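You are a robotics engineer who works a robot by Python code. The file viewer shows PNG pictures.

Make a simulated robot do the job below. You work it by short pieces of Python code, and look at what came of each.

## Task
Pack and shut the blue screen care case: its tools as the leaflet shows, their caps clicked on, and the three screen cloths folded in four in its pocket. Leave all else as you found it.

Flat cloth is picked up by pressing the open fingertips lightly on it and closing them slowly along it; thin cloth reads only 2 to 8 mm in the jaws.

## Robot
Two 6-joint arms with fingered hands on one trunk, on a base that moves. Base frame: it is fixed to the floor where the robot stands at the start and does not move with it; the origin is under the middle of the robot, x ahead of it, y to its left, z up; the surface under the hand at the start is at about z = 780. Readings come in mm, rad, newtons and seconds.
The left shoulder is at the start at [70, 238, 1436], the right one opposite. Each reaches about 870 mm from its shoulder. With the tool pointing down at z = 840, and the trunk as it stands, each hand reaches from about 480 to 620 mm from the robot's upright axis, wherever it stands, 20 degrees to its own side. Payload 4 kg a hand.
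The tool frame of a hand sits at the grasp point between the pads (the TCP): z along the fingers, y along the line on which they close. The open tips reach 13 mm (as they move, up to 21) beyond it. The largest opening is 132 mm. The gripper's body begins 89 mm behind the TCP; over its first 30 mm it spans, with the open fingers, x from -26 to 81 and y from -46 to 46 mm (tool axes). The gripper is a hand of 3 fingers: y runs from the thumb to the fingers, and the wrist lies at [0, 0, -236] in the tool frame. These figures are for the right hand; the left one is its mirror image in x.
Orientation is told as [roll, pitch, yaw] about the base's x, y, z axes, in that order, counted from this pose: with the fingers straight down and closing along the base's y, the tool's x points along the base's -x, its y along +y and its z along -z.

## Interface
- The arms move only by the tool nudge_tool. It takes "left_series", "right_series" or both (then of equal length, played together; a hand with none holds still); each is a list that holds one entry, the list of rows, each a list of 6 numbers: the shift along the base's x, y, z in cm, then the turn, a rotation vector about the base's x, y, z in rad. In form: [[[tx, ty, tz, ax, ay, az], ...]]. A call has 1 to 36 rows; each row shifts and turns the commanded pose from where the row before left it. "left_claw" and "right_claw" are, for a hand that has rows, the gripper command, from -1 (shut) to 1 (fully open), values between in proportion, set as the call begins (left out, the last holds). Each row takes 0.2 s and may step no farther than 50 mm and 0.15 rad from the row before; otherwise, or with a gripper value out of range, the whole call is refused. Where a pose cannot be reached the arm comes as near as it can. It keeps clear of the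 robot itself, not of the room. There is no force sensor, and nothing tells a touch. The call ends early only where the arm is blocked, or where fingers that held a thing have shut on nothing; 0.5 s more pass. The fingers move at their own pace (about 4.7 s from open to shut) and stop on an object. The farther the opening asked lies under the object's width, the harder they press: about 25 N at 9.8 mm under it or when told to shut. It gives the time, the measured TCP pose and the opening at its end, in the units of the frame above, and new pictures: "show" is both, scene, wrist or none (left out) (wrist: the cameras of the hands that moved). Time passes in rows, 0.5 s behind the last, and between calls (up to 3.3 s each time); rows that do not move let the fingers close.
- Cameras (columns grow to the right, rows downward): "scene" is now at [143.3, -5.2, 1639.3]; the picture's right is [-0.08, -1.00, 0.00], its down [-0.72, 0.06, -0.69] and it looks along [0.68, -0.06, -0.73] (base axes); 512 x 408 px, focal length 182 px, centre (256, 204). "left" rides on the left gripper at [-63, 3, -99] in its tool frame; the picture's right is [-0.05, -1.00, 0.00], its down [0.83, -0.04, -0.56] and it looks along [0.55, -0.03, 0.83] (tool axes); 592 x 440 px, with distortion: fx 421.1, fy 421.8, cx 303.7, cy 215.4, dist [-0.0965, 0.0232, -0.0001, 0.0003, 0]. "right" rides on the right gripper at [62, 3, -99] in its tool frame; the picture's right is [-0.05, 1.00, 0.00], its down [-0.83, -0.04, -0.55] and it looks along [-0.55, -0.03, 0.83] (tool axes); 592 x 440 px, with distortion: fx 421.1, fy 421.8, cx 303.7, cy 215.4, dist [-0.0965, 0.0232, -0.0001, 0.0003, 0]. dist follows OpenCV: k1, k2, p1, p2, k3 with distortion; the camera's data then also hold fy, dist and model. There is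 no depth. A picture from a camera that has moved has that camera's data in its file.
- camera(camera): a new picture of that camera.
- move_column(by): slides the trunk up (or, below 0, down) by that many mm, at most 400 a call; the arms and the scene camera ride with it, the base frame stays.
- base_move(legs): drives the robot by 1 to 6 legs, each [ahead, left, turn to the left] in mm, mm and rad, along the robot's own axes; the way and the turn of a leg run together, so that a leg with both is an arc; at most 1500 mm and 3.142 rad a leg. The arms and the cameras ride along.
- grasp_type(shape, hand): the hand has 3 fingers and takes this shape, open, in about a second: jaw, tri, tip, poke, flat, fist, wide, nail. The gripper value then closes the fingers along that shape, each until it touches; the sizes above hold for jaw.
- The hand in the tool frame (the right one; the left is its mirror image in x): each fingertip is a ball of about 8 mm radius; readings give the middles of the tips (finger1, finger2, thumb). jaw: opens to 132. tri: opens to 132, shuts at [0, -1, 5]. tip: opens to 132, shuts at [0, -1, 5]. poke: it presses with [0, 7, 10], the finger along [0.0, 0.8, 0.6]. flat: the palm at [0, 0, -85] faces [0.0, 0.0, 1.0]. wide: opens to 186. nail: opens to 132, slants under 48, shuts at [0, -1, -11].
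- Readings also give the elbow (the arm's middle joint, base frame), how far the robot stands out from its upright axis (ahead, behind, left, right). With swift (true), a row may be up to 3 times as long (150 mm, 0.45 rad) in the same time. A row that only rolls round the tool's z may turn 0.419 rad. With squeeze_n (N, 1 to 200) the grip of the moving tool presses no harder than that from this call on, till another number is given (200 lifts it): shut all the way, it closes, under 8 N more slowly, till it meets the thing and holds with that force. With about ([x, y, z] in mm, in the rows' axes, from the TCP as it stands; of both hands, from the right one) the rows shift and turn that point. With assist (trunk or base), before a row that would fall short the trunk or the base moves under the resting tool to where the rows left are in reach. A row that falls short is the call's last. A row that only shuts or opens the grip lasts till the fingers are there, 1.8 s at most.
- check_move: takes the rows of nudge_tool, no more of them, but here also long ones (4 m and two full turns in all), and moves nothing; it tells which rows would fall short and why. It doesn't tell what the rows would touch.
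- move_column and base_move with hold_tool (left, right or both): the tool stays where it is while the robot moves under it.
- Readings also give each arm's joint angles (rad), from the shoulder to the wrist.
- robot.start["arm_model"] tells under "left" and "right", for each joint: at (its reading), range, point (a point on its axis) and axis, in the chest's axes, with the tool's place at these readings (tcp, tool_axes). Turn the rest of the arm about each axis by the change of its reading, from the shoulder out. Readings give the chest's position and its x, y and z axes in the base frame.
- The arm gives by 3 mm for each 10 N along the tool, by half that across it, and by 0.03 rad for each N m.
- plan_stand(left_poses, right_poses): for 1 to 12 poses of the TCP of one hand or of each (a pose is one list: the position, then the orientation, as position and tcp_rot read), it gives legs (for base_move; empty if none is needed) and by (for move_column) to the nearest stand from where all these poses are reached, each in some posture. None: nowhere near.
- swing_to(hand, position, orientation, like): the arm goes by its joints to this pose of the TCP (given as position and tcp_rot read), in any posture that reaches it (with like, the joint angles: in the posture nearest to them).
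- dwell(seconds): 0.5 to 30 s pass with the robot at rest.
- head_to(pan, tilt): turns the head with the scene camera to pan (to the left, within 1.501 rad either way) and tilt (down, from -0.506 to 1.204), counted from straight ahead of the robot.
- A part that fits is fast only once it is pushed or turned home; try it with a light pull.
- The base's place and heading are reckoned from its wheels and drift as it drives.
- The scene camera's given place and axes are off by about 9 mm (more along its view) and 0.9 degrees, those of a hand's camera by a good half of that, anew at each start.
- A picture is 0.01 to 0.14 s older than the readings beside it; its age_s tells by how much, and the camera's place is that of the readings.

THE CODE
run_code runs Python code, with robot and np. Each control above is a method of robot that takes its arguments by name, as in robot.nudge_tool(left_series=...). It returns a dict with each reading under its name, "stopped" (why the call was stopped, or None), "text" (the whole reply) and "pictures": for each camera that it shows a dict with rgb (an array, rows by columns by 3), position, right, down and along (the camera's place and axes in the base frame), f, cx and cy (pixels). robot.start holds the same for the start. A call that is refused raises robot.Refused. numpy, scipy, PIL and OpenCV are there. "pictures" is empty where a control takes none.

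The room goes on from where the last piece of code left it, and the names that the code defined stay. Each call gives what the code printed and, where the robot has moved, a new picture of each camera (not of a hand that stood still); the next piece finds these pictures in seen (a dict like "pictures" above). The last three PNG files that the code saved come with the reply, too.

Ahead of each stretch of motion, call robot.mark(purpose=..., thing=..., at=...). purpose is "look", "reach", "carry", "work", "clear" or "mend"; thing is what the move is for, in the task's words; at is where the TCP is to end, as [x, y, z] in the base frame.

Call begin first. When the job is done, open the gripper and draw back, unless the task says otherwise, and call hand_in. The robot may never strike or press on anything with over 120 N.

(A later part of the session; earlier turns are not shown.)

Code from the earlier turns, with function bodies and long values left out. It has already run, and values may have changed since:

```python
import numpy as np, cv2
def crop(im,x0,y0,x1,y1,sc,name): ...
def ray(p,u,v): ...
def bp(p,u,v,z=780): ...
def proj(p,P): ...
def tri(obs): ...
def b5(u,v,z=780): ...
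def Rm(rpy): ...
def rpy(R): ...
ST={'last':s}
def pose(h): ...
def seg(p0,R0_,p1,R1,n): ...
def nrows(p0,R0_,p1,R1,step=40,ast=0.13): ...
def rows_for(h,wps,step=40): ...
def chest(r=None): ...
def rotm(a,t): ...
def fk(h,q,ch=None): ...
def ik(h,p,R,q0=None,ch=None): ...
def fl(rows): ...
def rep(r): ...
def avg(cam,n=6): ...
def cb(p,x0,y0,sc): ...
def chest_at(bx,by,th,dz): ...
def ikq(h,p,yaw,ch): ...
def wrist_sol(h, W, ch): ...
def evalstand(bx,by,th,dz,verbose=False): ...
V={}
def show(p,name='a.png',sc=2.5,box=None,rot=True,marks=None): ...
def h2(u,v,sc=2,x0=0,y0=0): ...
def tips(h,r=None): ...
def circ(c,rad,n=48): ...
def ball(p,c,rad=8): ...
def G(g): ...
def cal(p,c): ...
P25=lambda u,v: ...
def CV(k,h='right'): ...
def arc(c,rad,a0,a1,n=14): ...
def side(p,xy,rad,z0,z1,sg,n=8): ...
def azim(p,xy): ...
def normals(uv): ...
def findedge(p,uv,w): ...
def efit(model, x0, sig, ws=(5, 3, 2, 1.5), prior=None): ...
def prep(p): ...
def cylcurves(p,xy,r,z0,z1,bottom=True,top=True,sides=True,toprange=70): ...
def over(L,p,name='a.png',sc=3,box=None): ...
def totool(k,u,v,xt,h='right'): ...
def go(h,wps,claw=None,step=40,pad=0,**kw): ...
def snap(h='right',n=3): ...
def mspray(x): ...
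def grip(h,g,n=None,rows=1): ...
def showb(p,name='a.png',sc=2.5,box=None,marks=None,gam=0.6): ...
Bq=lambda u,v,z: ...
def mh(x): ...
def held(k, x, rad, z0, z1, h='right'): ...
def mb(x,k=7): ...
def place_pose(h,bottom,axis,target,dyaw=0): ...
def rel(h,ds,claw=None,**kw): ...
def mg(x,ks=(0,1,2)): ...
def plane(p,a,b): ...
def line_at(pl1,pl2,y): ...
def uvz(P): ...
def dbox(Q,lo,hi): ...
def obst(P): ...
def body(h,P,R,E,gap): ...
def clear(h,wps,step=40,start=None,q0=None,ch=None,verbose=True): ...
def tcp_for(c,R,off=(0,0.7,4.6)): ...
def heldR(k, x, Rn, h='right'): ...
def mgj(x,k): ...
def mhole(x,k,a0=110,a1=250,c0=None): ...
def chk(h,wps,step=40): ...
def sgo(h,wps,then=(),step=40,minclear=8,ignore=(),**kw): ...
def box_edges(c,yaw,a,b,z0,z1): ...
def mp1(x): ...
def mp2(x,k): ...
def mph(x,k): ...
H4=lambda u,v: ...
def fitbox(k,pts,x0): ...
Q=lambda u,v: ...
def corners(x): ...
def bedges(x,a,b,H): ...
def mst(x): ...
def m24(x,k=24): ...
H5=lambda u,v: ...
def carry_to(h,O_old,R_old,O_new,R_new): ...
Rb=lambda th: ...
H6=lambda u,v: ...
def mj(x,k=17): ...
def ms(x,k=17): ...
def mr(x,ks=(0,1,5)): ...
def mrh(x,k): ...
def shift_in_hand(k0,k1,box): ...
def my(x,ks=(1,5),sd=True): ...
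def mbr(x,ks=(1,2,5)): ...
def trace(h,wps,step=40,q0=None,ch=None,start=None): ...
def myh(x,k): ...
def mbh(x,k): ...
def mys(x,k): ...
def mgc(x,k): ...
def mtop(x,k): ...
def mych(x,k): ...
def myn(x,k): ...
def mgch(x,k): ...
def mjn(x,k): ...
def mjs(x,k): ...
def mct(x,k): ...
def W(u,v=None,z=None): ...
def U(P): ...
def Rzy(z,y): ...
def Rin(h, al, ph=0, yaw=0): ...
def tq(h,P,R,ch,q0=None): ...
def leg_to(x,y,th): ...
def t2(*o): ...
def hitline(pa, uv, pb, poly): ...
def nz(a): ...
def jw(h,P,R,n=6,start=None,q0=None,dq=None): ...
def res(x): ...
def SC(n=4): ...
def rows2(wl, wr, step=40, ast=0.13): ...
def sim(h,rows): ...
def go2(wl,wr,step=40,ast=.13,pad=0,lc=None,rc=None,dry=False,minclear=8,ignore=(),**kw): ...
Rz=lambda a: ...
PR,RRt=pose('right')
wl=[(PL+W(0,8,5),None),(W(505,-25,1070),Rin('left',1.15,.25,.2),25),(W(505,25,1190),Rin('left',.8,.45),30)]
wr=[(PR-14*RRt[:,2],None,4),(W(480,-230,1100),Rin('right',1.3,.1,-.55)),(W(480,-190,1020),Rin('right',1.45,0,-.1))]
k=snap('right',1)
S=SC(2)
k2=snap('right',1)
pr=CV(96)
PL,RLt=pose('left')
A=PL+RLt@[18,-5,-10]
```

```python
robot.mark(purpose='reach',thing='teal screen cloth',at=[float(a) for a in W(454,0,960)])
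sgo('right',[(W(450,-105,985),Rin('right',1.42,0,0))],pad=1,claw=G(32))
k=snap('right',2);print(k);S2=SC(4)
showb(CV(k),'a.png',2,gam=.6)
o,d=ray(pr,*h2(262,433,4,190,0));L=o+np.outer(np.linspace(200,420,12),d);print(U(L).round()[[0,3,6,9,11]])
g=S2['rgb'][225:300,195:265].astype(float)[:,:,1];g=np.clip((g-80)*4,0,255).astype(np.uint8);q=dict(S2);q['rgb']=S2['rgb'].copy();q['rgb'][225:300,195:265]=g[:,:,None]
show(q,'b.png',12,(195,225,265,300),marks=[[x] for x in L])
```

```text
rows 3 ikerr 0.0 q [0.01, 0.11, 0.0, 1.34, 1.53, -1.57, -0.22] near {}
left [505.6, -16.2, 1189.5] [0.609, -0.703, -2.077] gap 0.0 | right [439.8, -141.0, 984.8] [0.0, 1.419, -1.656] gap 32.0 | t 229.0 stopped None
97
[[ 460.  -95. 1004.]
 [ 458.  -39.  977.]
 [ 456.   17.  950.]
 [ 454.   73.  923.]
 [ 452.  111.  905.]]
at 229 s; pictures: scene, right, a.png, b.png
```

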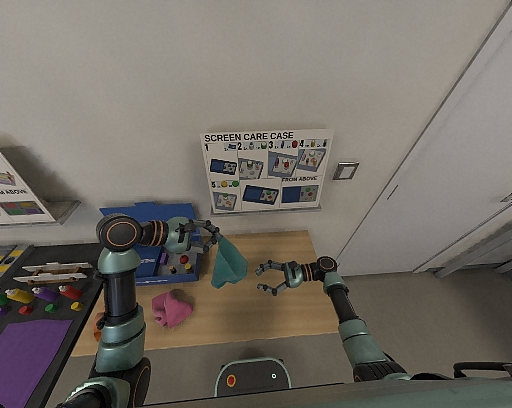

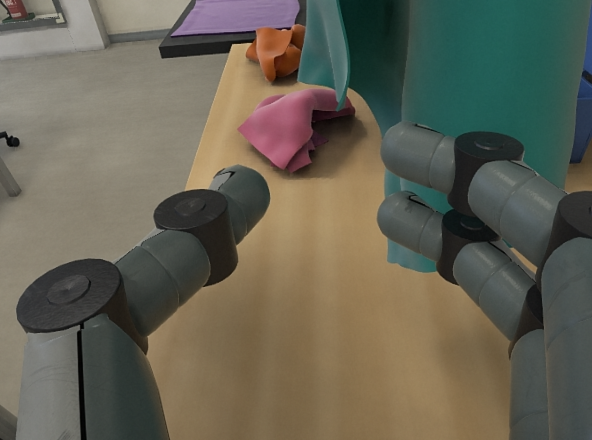

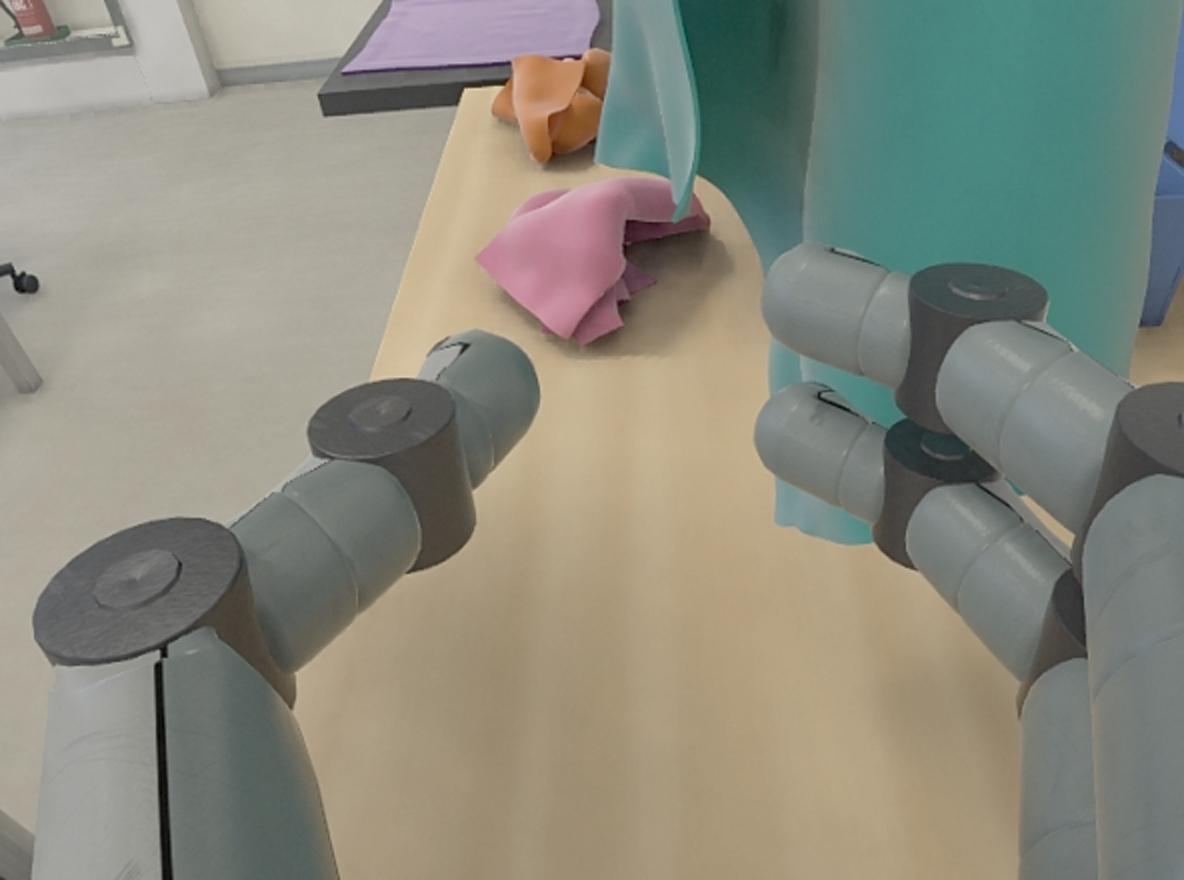

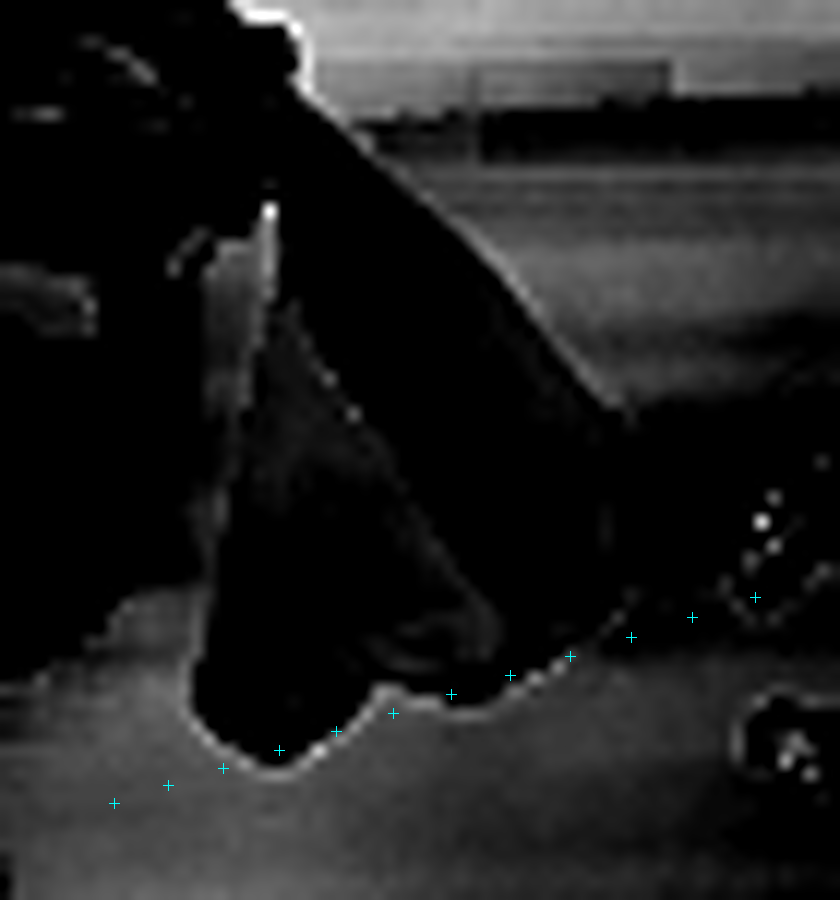

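```python
k=snap('right',1);pb=CV(k);S2=SC(3);print(k)
P,R=pose('right')
X,e=tri([(pr,*h2(262,433,4,190,0)),(CV(97),*h2(676,221,2,0,0))]);print(U(X).round(1),e,np.linalg.norm(X-A),((X-P)@R).round(1))
X,e=tri([(S2,*h2(485,660,12,195,225)),(CV(97),*h2(676,221,2,0,0))]);print(U(X).round(1),e,np.linalg.norm(X-A),((X-P)@R).round(1))
X3,e=tri([(pr,*h2(187,357,4,190,0)),(CV(97),*h2(595,162,2,0,0))]);print(U(X3).round(1),e,np.linalg.norm(X3-A))
showb(pb,'a.png',6,(270,0,420,150),gam=.6)
showb(S2,'b.png',12,(195,225,285,300),gam=.6,marks=[[X]])
```

```text
98
[457.7 -41.4 977.7] [0.3, 0.3] 226.17116361726428 [ 2.6  7.6 64. ]
[461.9 -12.8 962.8] [2.4, 2.4] 230.2216418378734 [-7.8 11.8 94.5]
[441.1  41.4 954.9] [1.8, 1.8] 235.43307453364613
at 229 s; pictures: a.png, b.png
```

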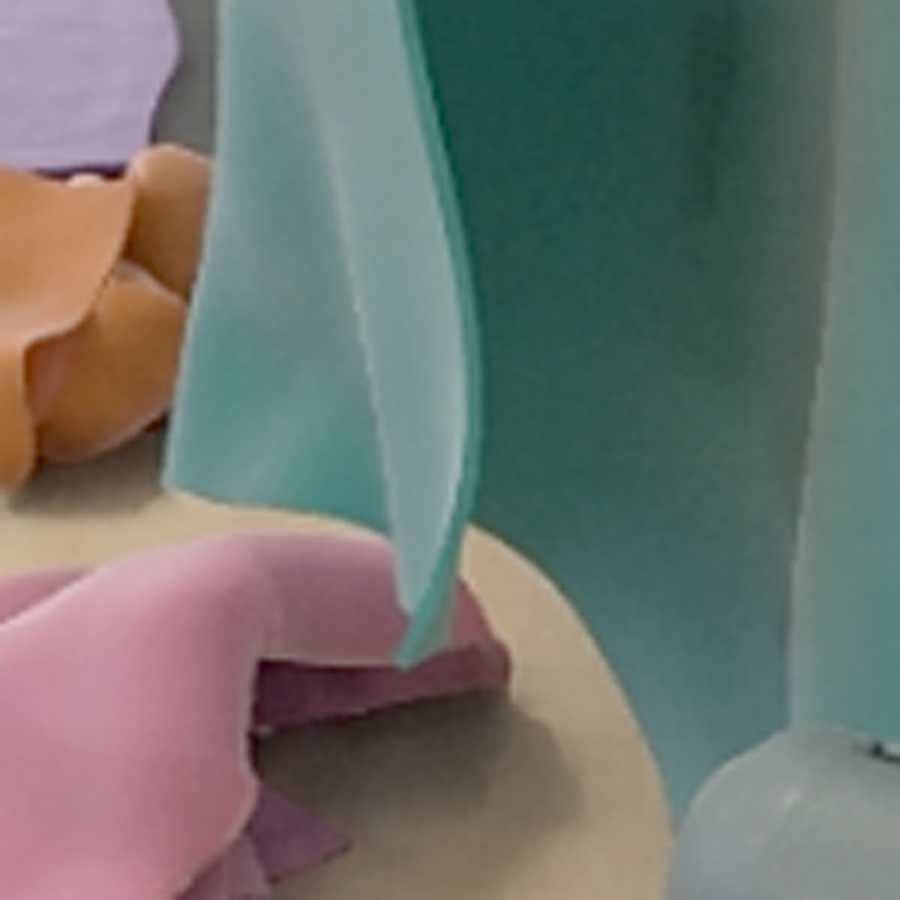

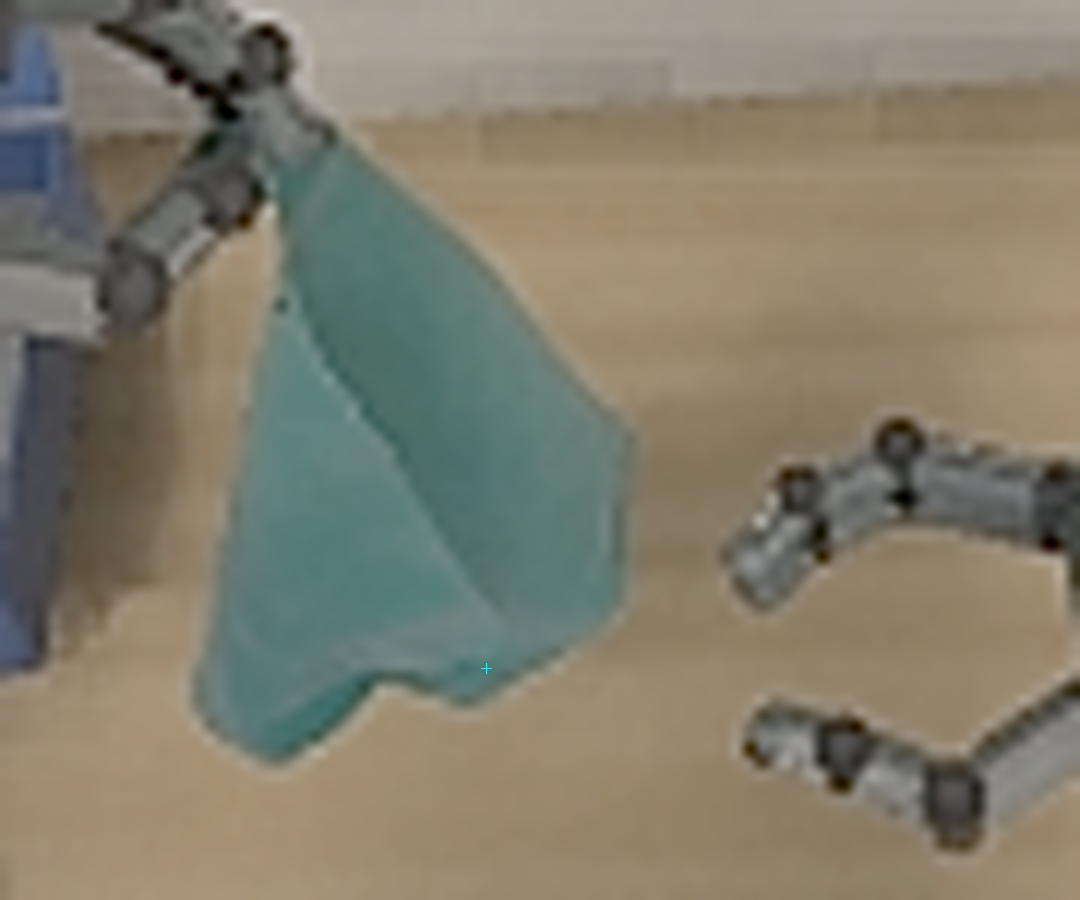

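```python
Bc=W(460,-17,965);RB=Rin('right',1.52,0,-.3);zb=RB[:,2]
sgo('right',[(Bc-32*zb+W(0,0,15),RB,30)],pad=2,claw=G(30))
k=snap('right',1);S2=SC(2);k2=snap('right',1);print(k,k2)
showb(CV(k),'a.png',4,(200,0,460,260),gam=.6,marks=[[Bc]])
showb(S2,'b.png',12,(195,225,285,300),gam=.6,marks=[[Bc]])
showb(CV(k2),'c.png',4,(200,0,460,260),gam=.6,marks=[[Bc]])
```

```text
rows 3 ikerr 0.0 q [-0.18, -0.05, 0.0, 1.45, 1.56, -1.27, -0.3] near {}
left [505.8, -15.8, 1189.5] [0.609, -0.703, -2.077] gap 0.0 | right [445.4, -82.9, 981.9] [-0.016, 1.52, -1.964] gap 30.4 | t 230.7 stopped None
99 100
at 231 s; pictures: scene, right, a.png, b.png, c.png
```

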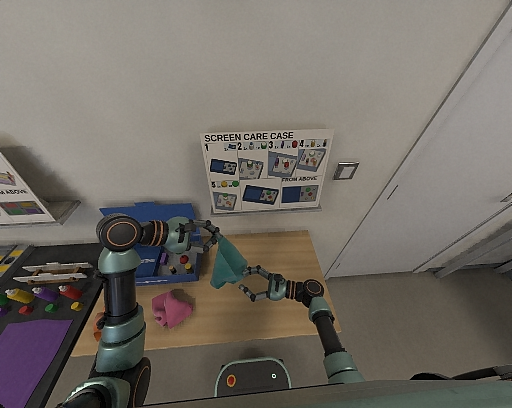

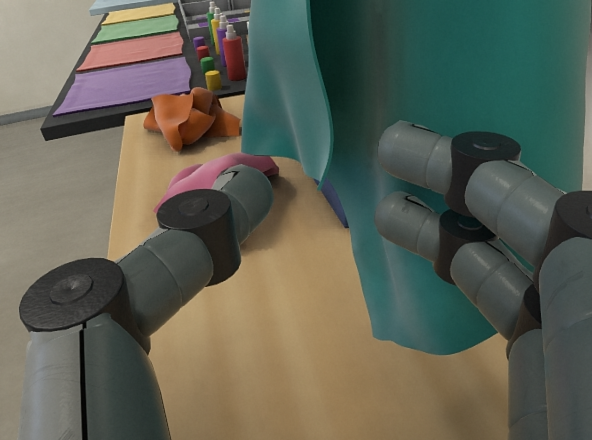

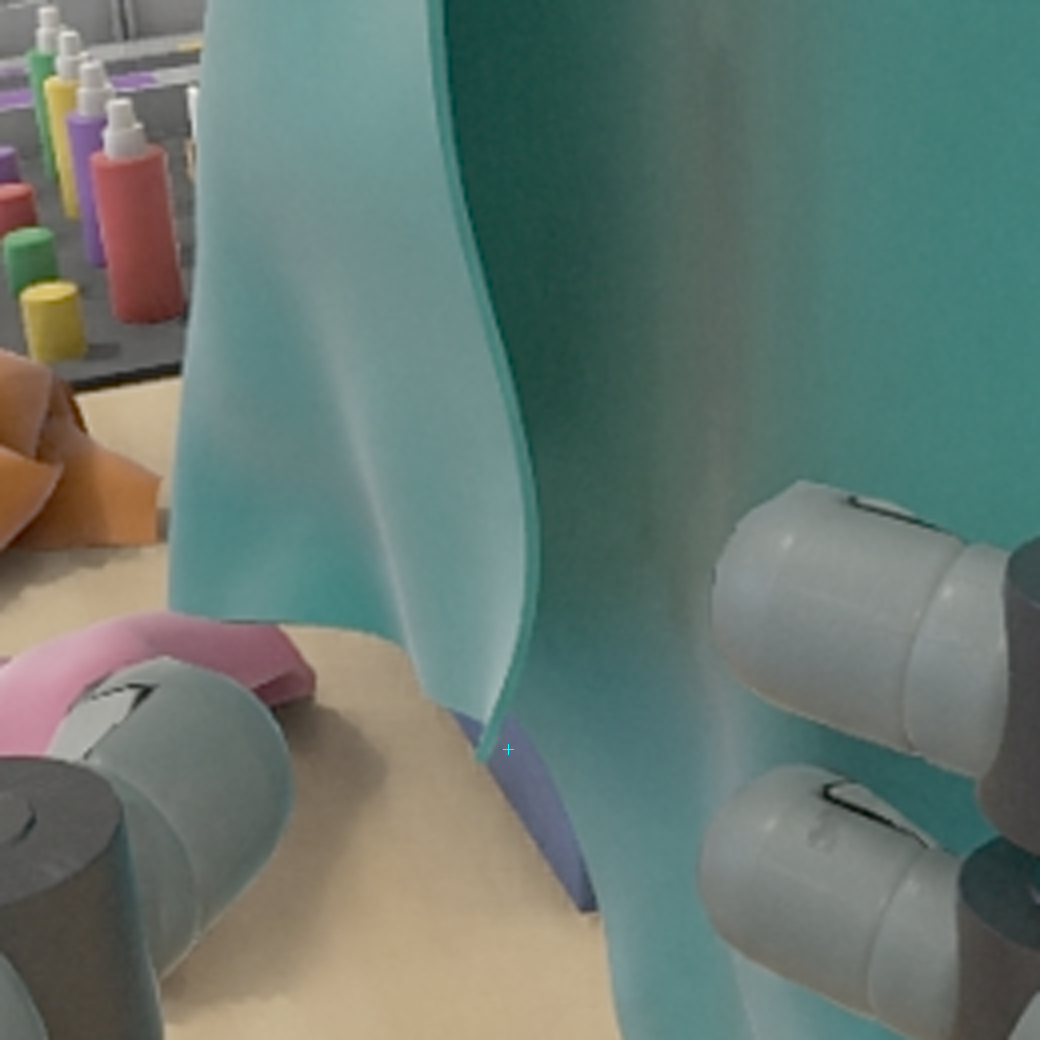

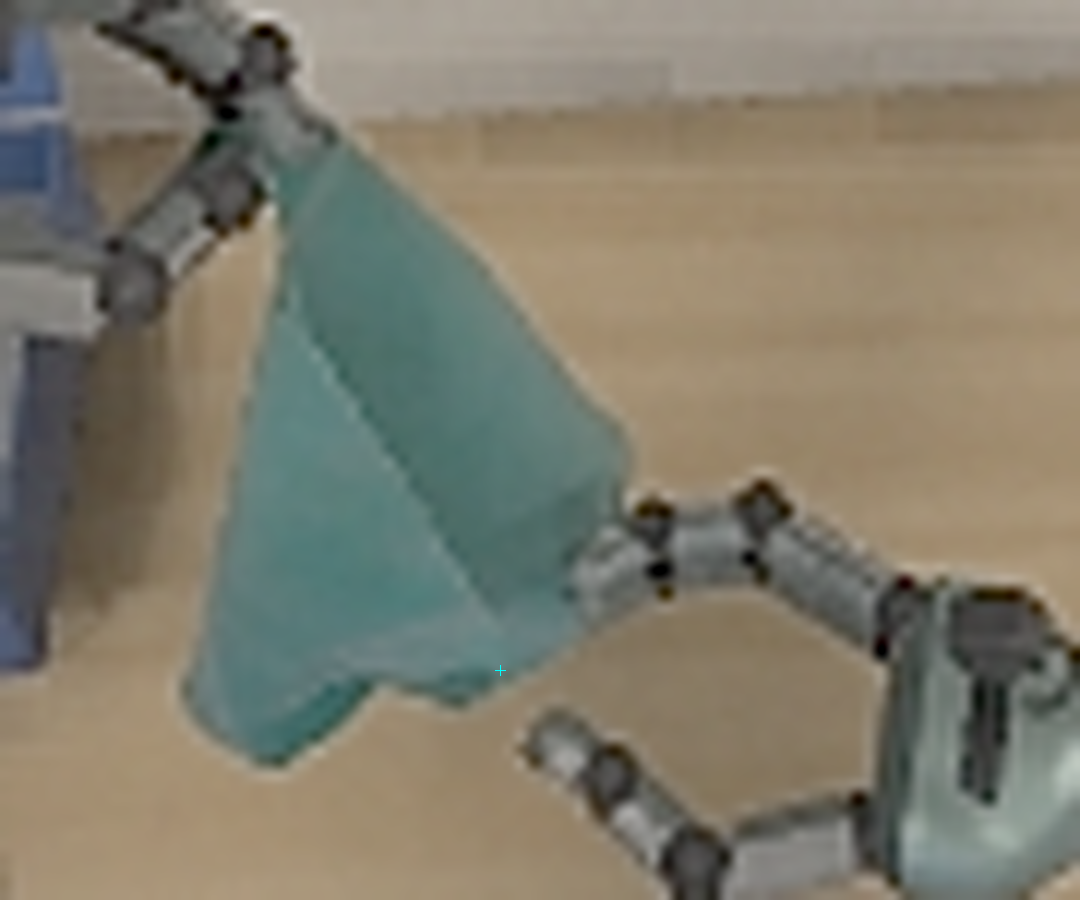

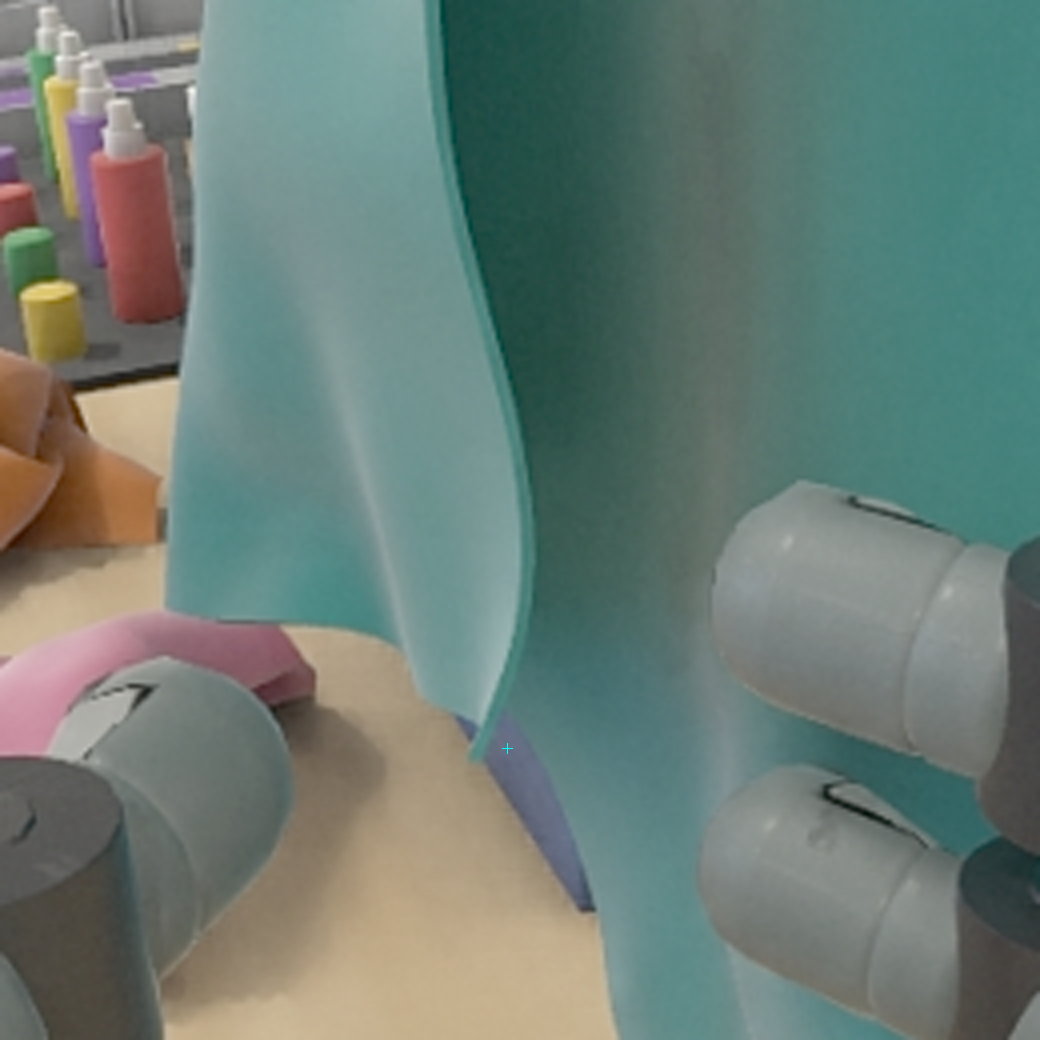

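```python
P,R=pose('right')
sgo('right',[(P+R@[0,-2,46],None,16)],pad=1,claw=G(22))
k=snap('right',1);S2=SC(2);print(k)
showb(CV(k),'a.png',4,(200,60,460,300),gam=.6,marks=[[Bc]])
showb(S2,'b.png',12,(195,225,285,300),gam=.6,marks=[[Bc]])
```

```text
rows 3 ikerr 0.0 q [-0.14, -0.16, 0.0, 1.39, 1.46, -1.25, -0.32] near {}
left [505.5, -15.6, 1189.5] [0.609, -0.703, -2.077] gap 0.0 | right [460.6, -39.4, 978.8] [-0.019, 1.52, -1.965] gap 21.4 | t 232.4 stopped None
101
at 232 s; pictures: scene, right, a.png, b.png
```

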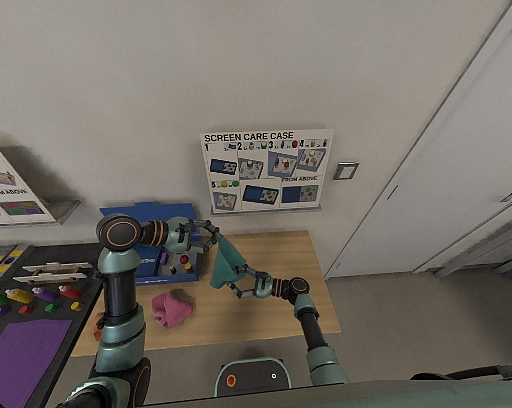

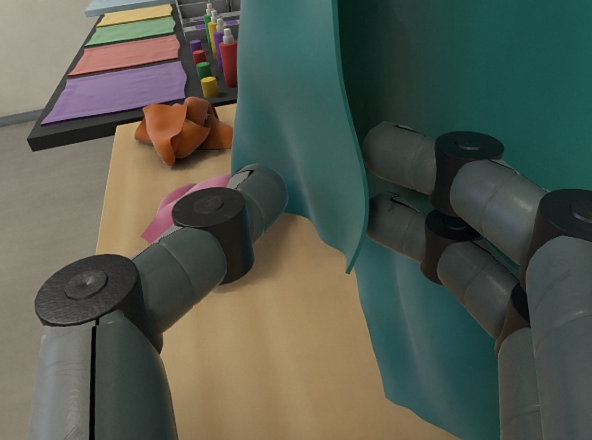

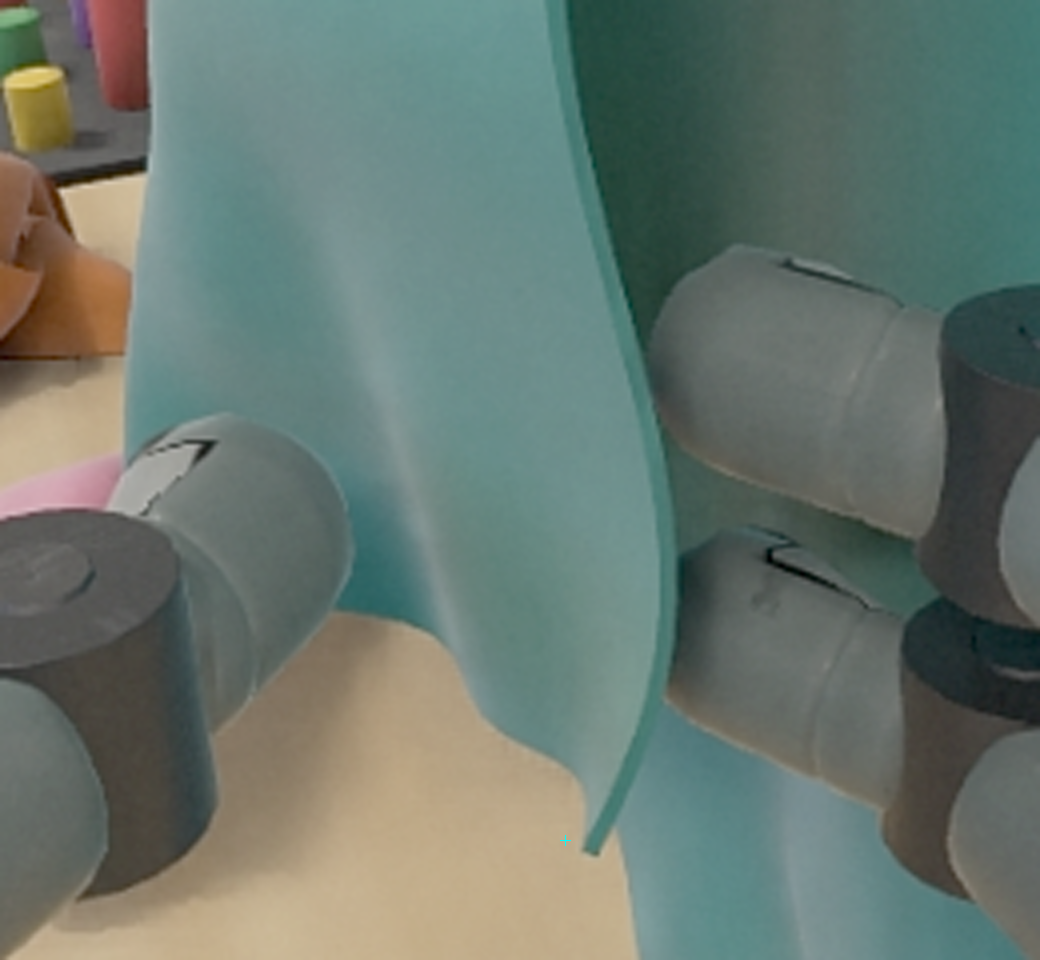

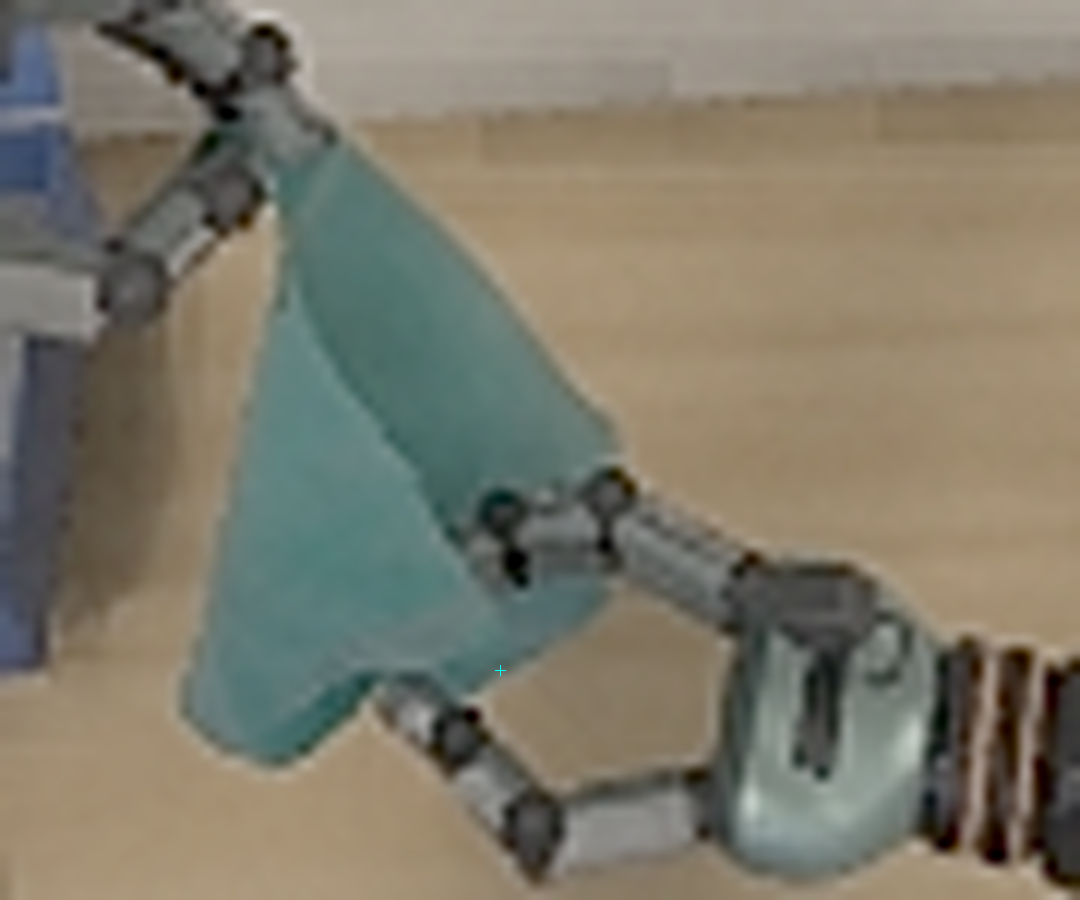

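```python
P,R=pose('right')
X,e=tri([(CV(100),*h2(476,763,4,200,0)),(CV(101),*h2(591,856,4,200,60))]);print(((X-P)@R).round(1),e)
robot.mark(purpose='work',thing='teal screen cloth')
rel('right',[list(R@[-1,3,1])]+[[0,0,0]]*6,claw=-1,squeeze_n=25)
print(ST['last']['right_fingertips'])
k=snap('right',1);print(k)
showb(CV(k),'a.png',4,(200,60,460,300),gam=.6)
def Rroll(R,a): return R@Rz(a)
ch=chest()
for (u,z,al,ph,ro) in[(450,1070,.7,.2,-2.5),(450,1070,.9,0,-2.5),(450,1070,.7,0,-2.6),(540,900,.7,0,-2.8),(560,860,.6,.2,-3.0),(370,800,.6,.7,-3.14)]:
    q0=np.array(ST['last']['left_joint angles']);q0[6]=2.8
    print(u,z,al,ph,ro,tq('left',W(u,70,z),Rroll(Rin('left',al,ph),ro),ch,q0),tq('right',W(u,-145,z),Rin('right',.45,ph),ch))
```

```text
[-12.    1.4 -19.7] [2.2, 2.2]
left [505.6, -15.4, 1189.4] [0.609, -0.703, -2.077] gap 0.0 | right [463.1, -39.8, 977.8] [-0.019, 1.52, -1.967] gap 0.0 | t 234.2 stopped None
[[12.7, 5.4, 5.9], [-12.3, 1.1, 4.8], [0.0, -6.0, 5.1]]
102
450 1070 0.7 0.2 -2.5 ([-0.08, 0.23, 2.16, 0.93, -1.71, 2.8], np.float64(0.0)) ([-0.04, -0.3, 2.23, 0.17, -2.0, -0.0], np.float64(0.0))
450 1070 0.9 0 -2.5 ([-0.01, 0.32, 1.96, 1.25, -1.69, 2.87], np.float64(0.0)) ([0.01, -0.15, 2.13, 0.41, -2.01, 0.21], np.float64(26.8))
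450 1070 0.7 0 -2.6 ([0.04, 0.19, 2.05, 0.96, -1.88, 3.0], np.float64(2.7)) ([0.01, -0.15, 2.13, 0.41, -2.01, 0.21], np.float64(26.8))
540 900 0.7 0 -2.8 ([0.25, 0.09, 1.24, 0.79, -1.53, 2.73], np.float64(0.0)) ([0.25, -0.11, 1.34, 0.34, -1.59, 0.03], np.float64(0.0))
560 860 0.6 0.2 -3.0 ([0.21, 0.05, 1.21, 0.68, -1.29, 2.79], np.float64(0.0)) ([0.19, -0.1, 1.28, 0.36, -1.29, -0.11], np.float64(0.0))
370 800 0.6 0.7 -3.14 ([-0.5, 0.05, 1.51, 1.2, -0.67, 2.09], np.float64(0.0)) ([-0.55, -0.13, 1.58, 0.85, -0.56, -0.9], np.float64(0.0))
at 235 s; pictures: scene, right, a.png
```

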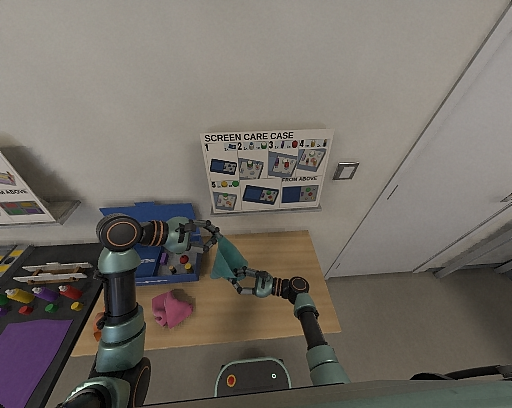

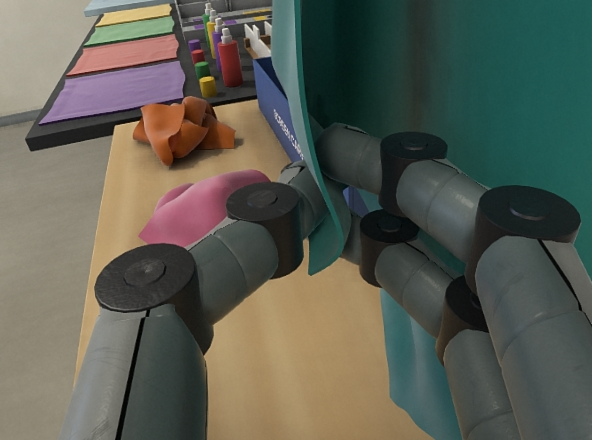

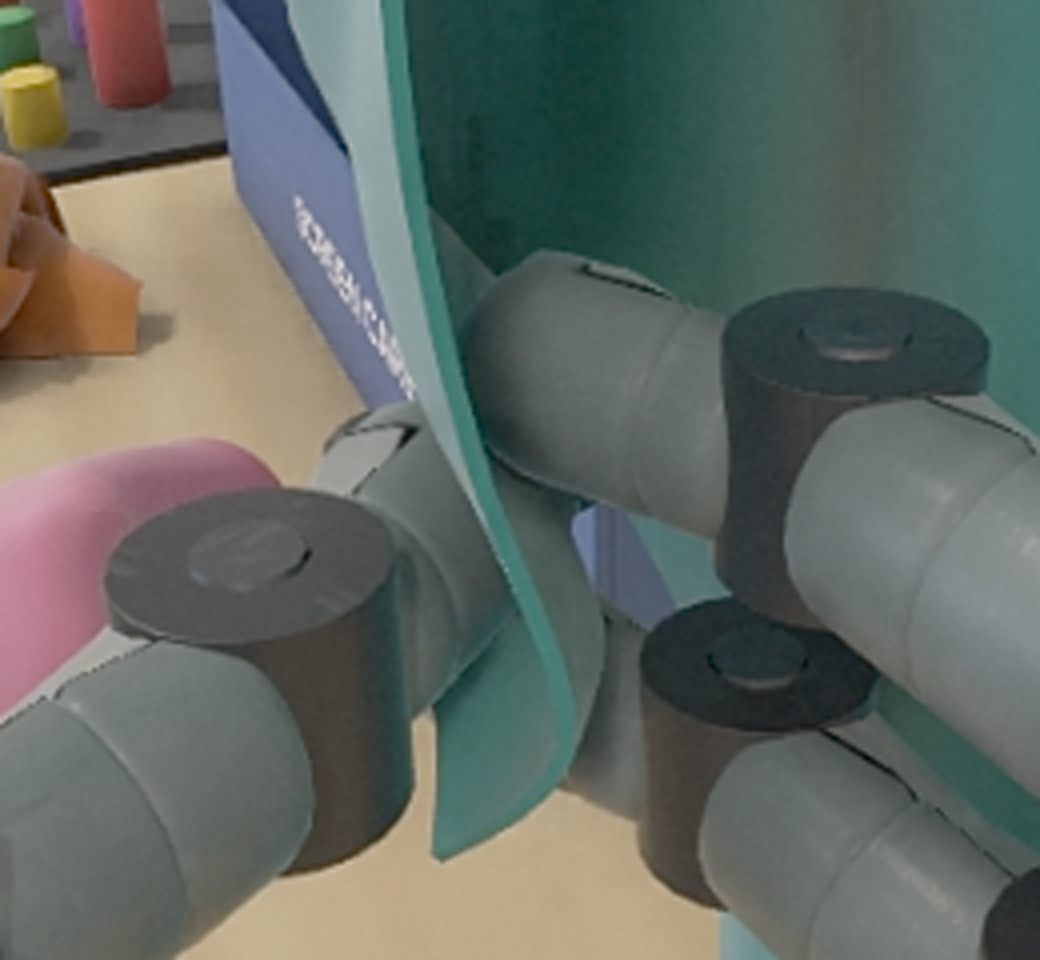

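```python
wl=[(W(480,60,1140),Rroll(Rin('left',.9,.2),-1.25)),(W(450,75,1075),Rroll(Rin('left',.9,0),-2.5))]
wr=[(W(455,-80,1015),Rin('right',1.15,.1,-.1)),(W(450,-128,1075),Rin('right',.75,.15))]
robot.mark(purpose='work',thing='teal screen cloth',at=[float(a) for a in wr[-1][0]])
go2(wl,wr,pad=3,ast=.145)
S=SC(2);showb(S,'b.png',8,(170,200,330,330),gam=.7)
```

```text
left rows 24 err 0.0 q [-0.01, 0.35, 1.97, 1.27, -1.68, 2.88] q1min 0.11 {}
right rows 24 err 0.0 q [-0.03, -0.02, 2.12, 0.77, -1.85, 0.25] q1min -0.14 {}
hands apart 189 
left [454.5, 38.2, 1075.2] [-0.641, 0.681, 0.614] gap 0.0 | right [438.3, -163.5, 1075.7] [0.199, 0.738, -1.518] gap 0.0 | t 241.3 stopped None
at 243 s; pictures: scene, right, left, b.png
```

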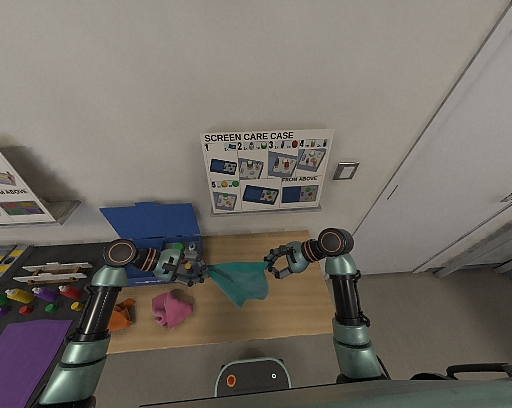

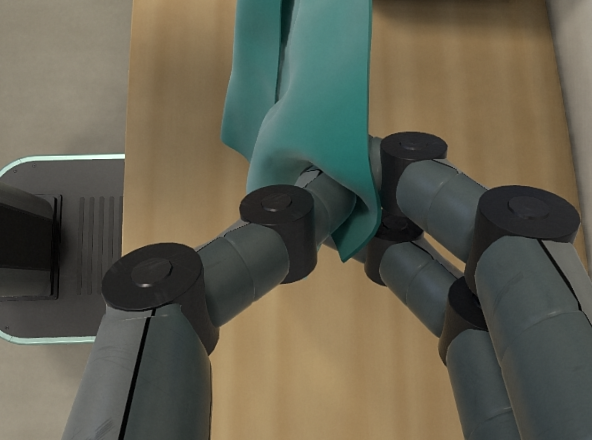

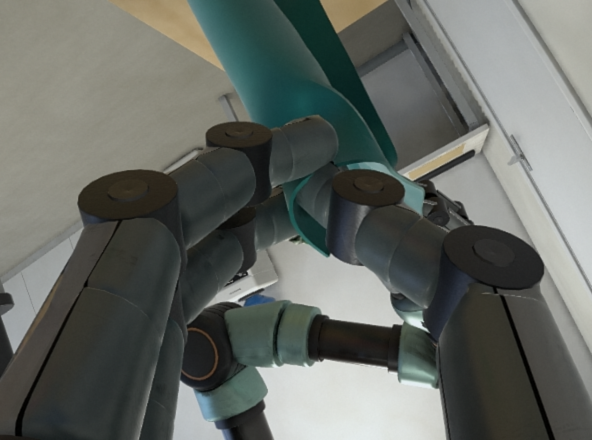

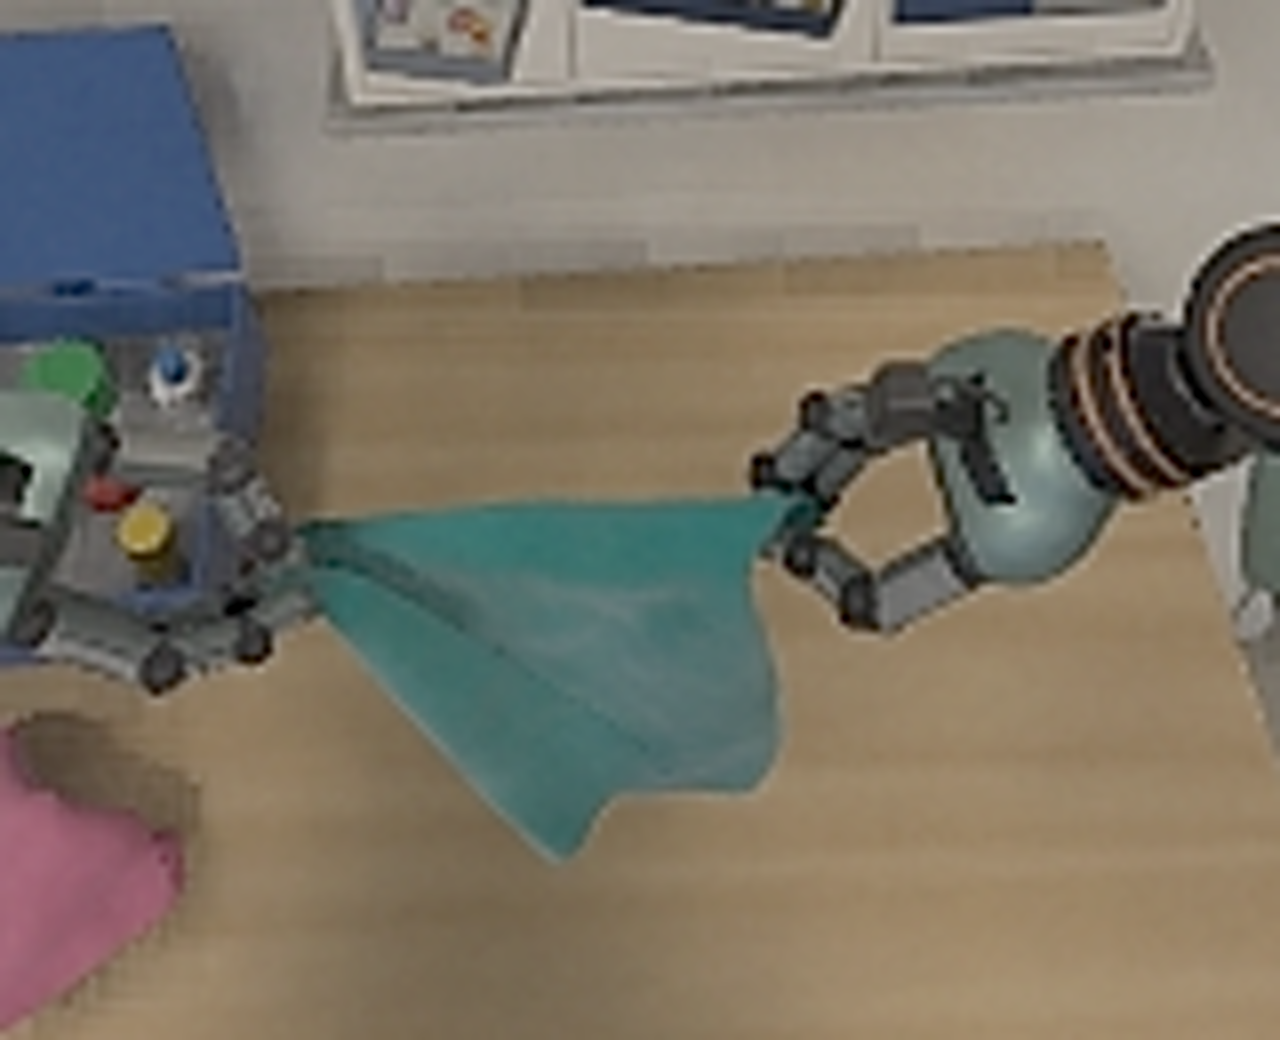

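```python
k=snap('left',2);k2=snap('right',2);print(k,k2,ST['last']['left_fingertips'])
showb(CV(k,'left'),'a.png',4,(180,0,460,270),gam=.55)
showb(CV(k2),'b.png',4,(180,0,460,270),gam=.6)
S=SC(4);showb(S,'c.png',14,(195,245,285,315),gam=.7)
```

```text
103 104 [[-12.1, 0.0, 4.0], [11.9, 4.8, 5.3], [0.4, -3.8, 4.2]]
at 247 s; pictures: a.png, b.png, c.png
```

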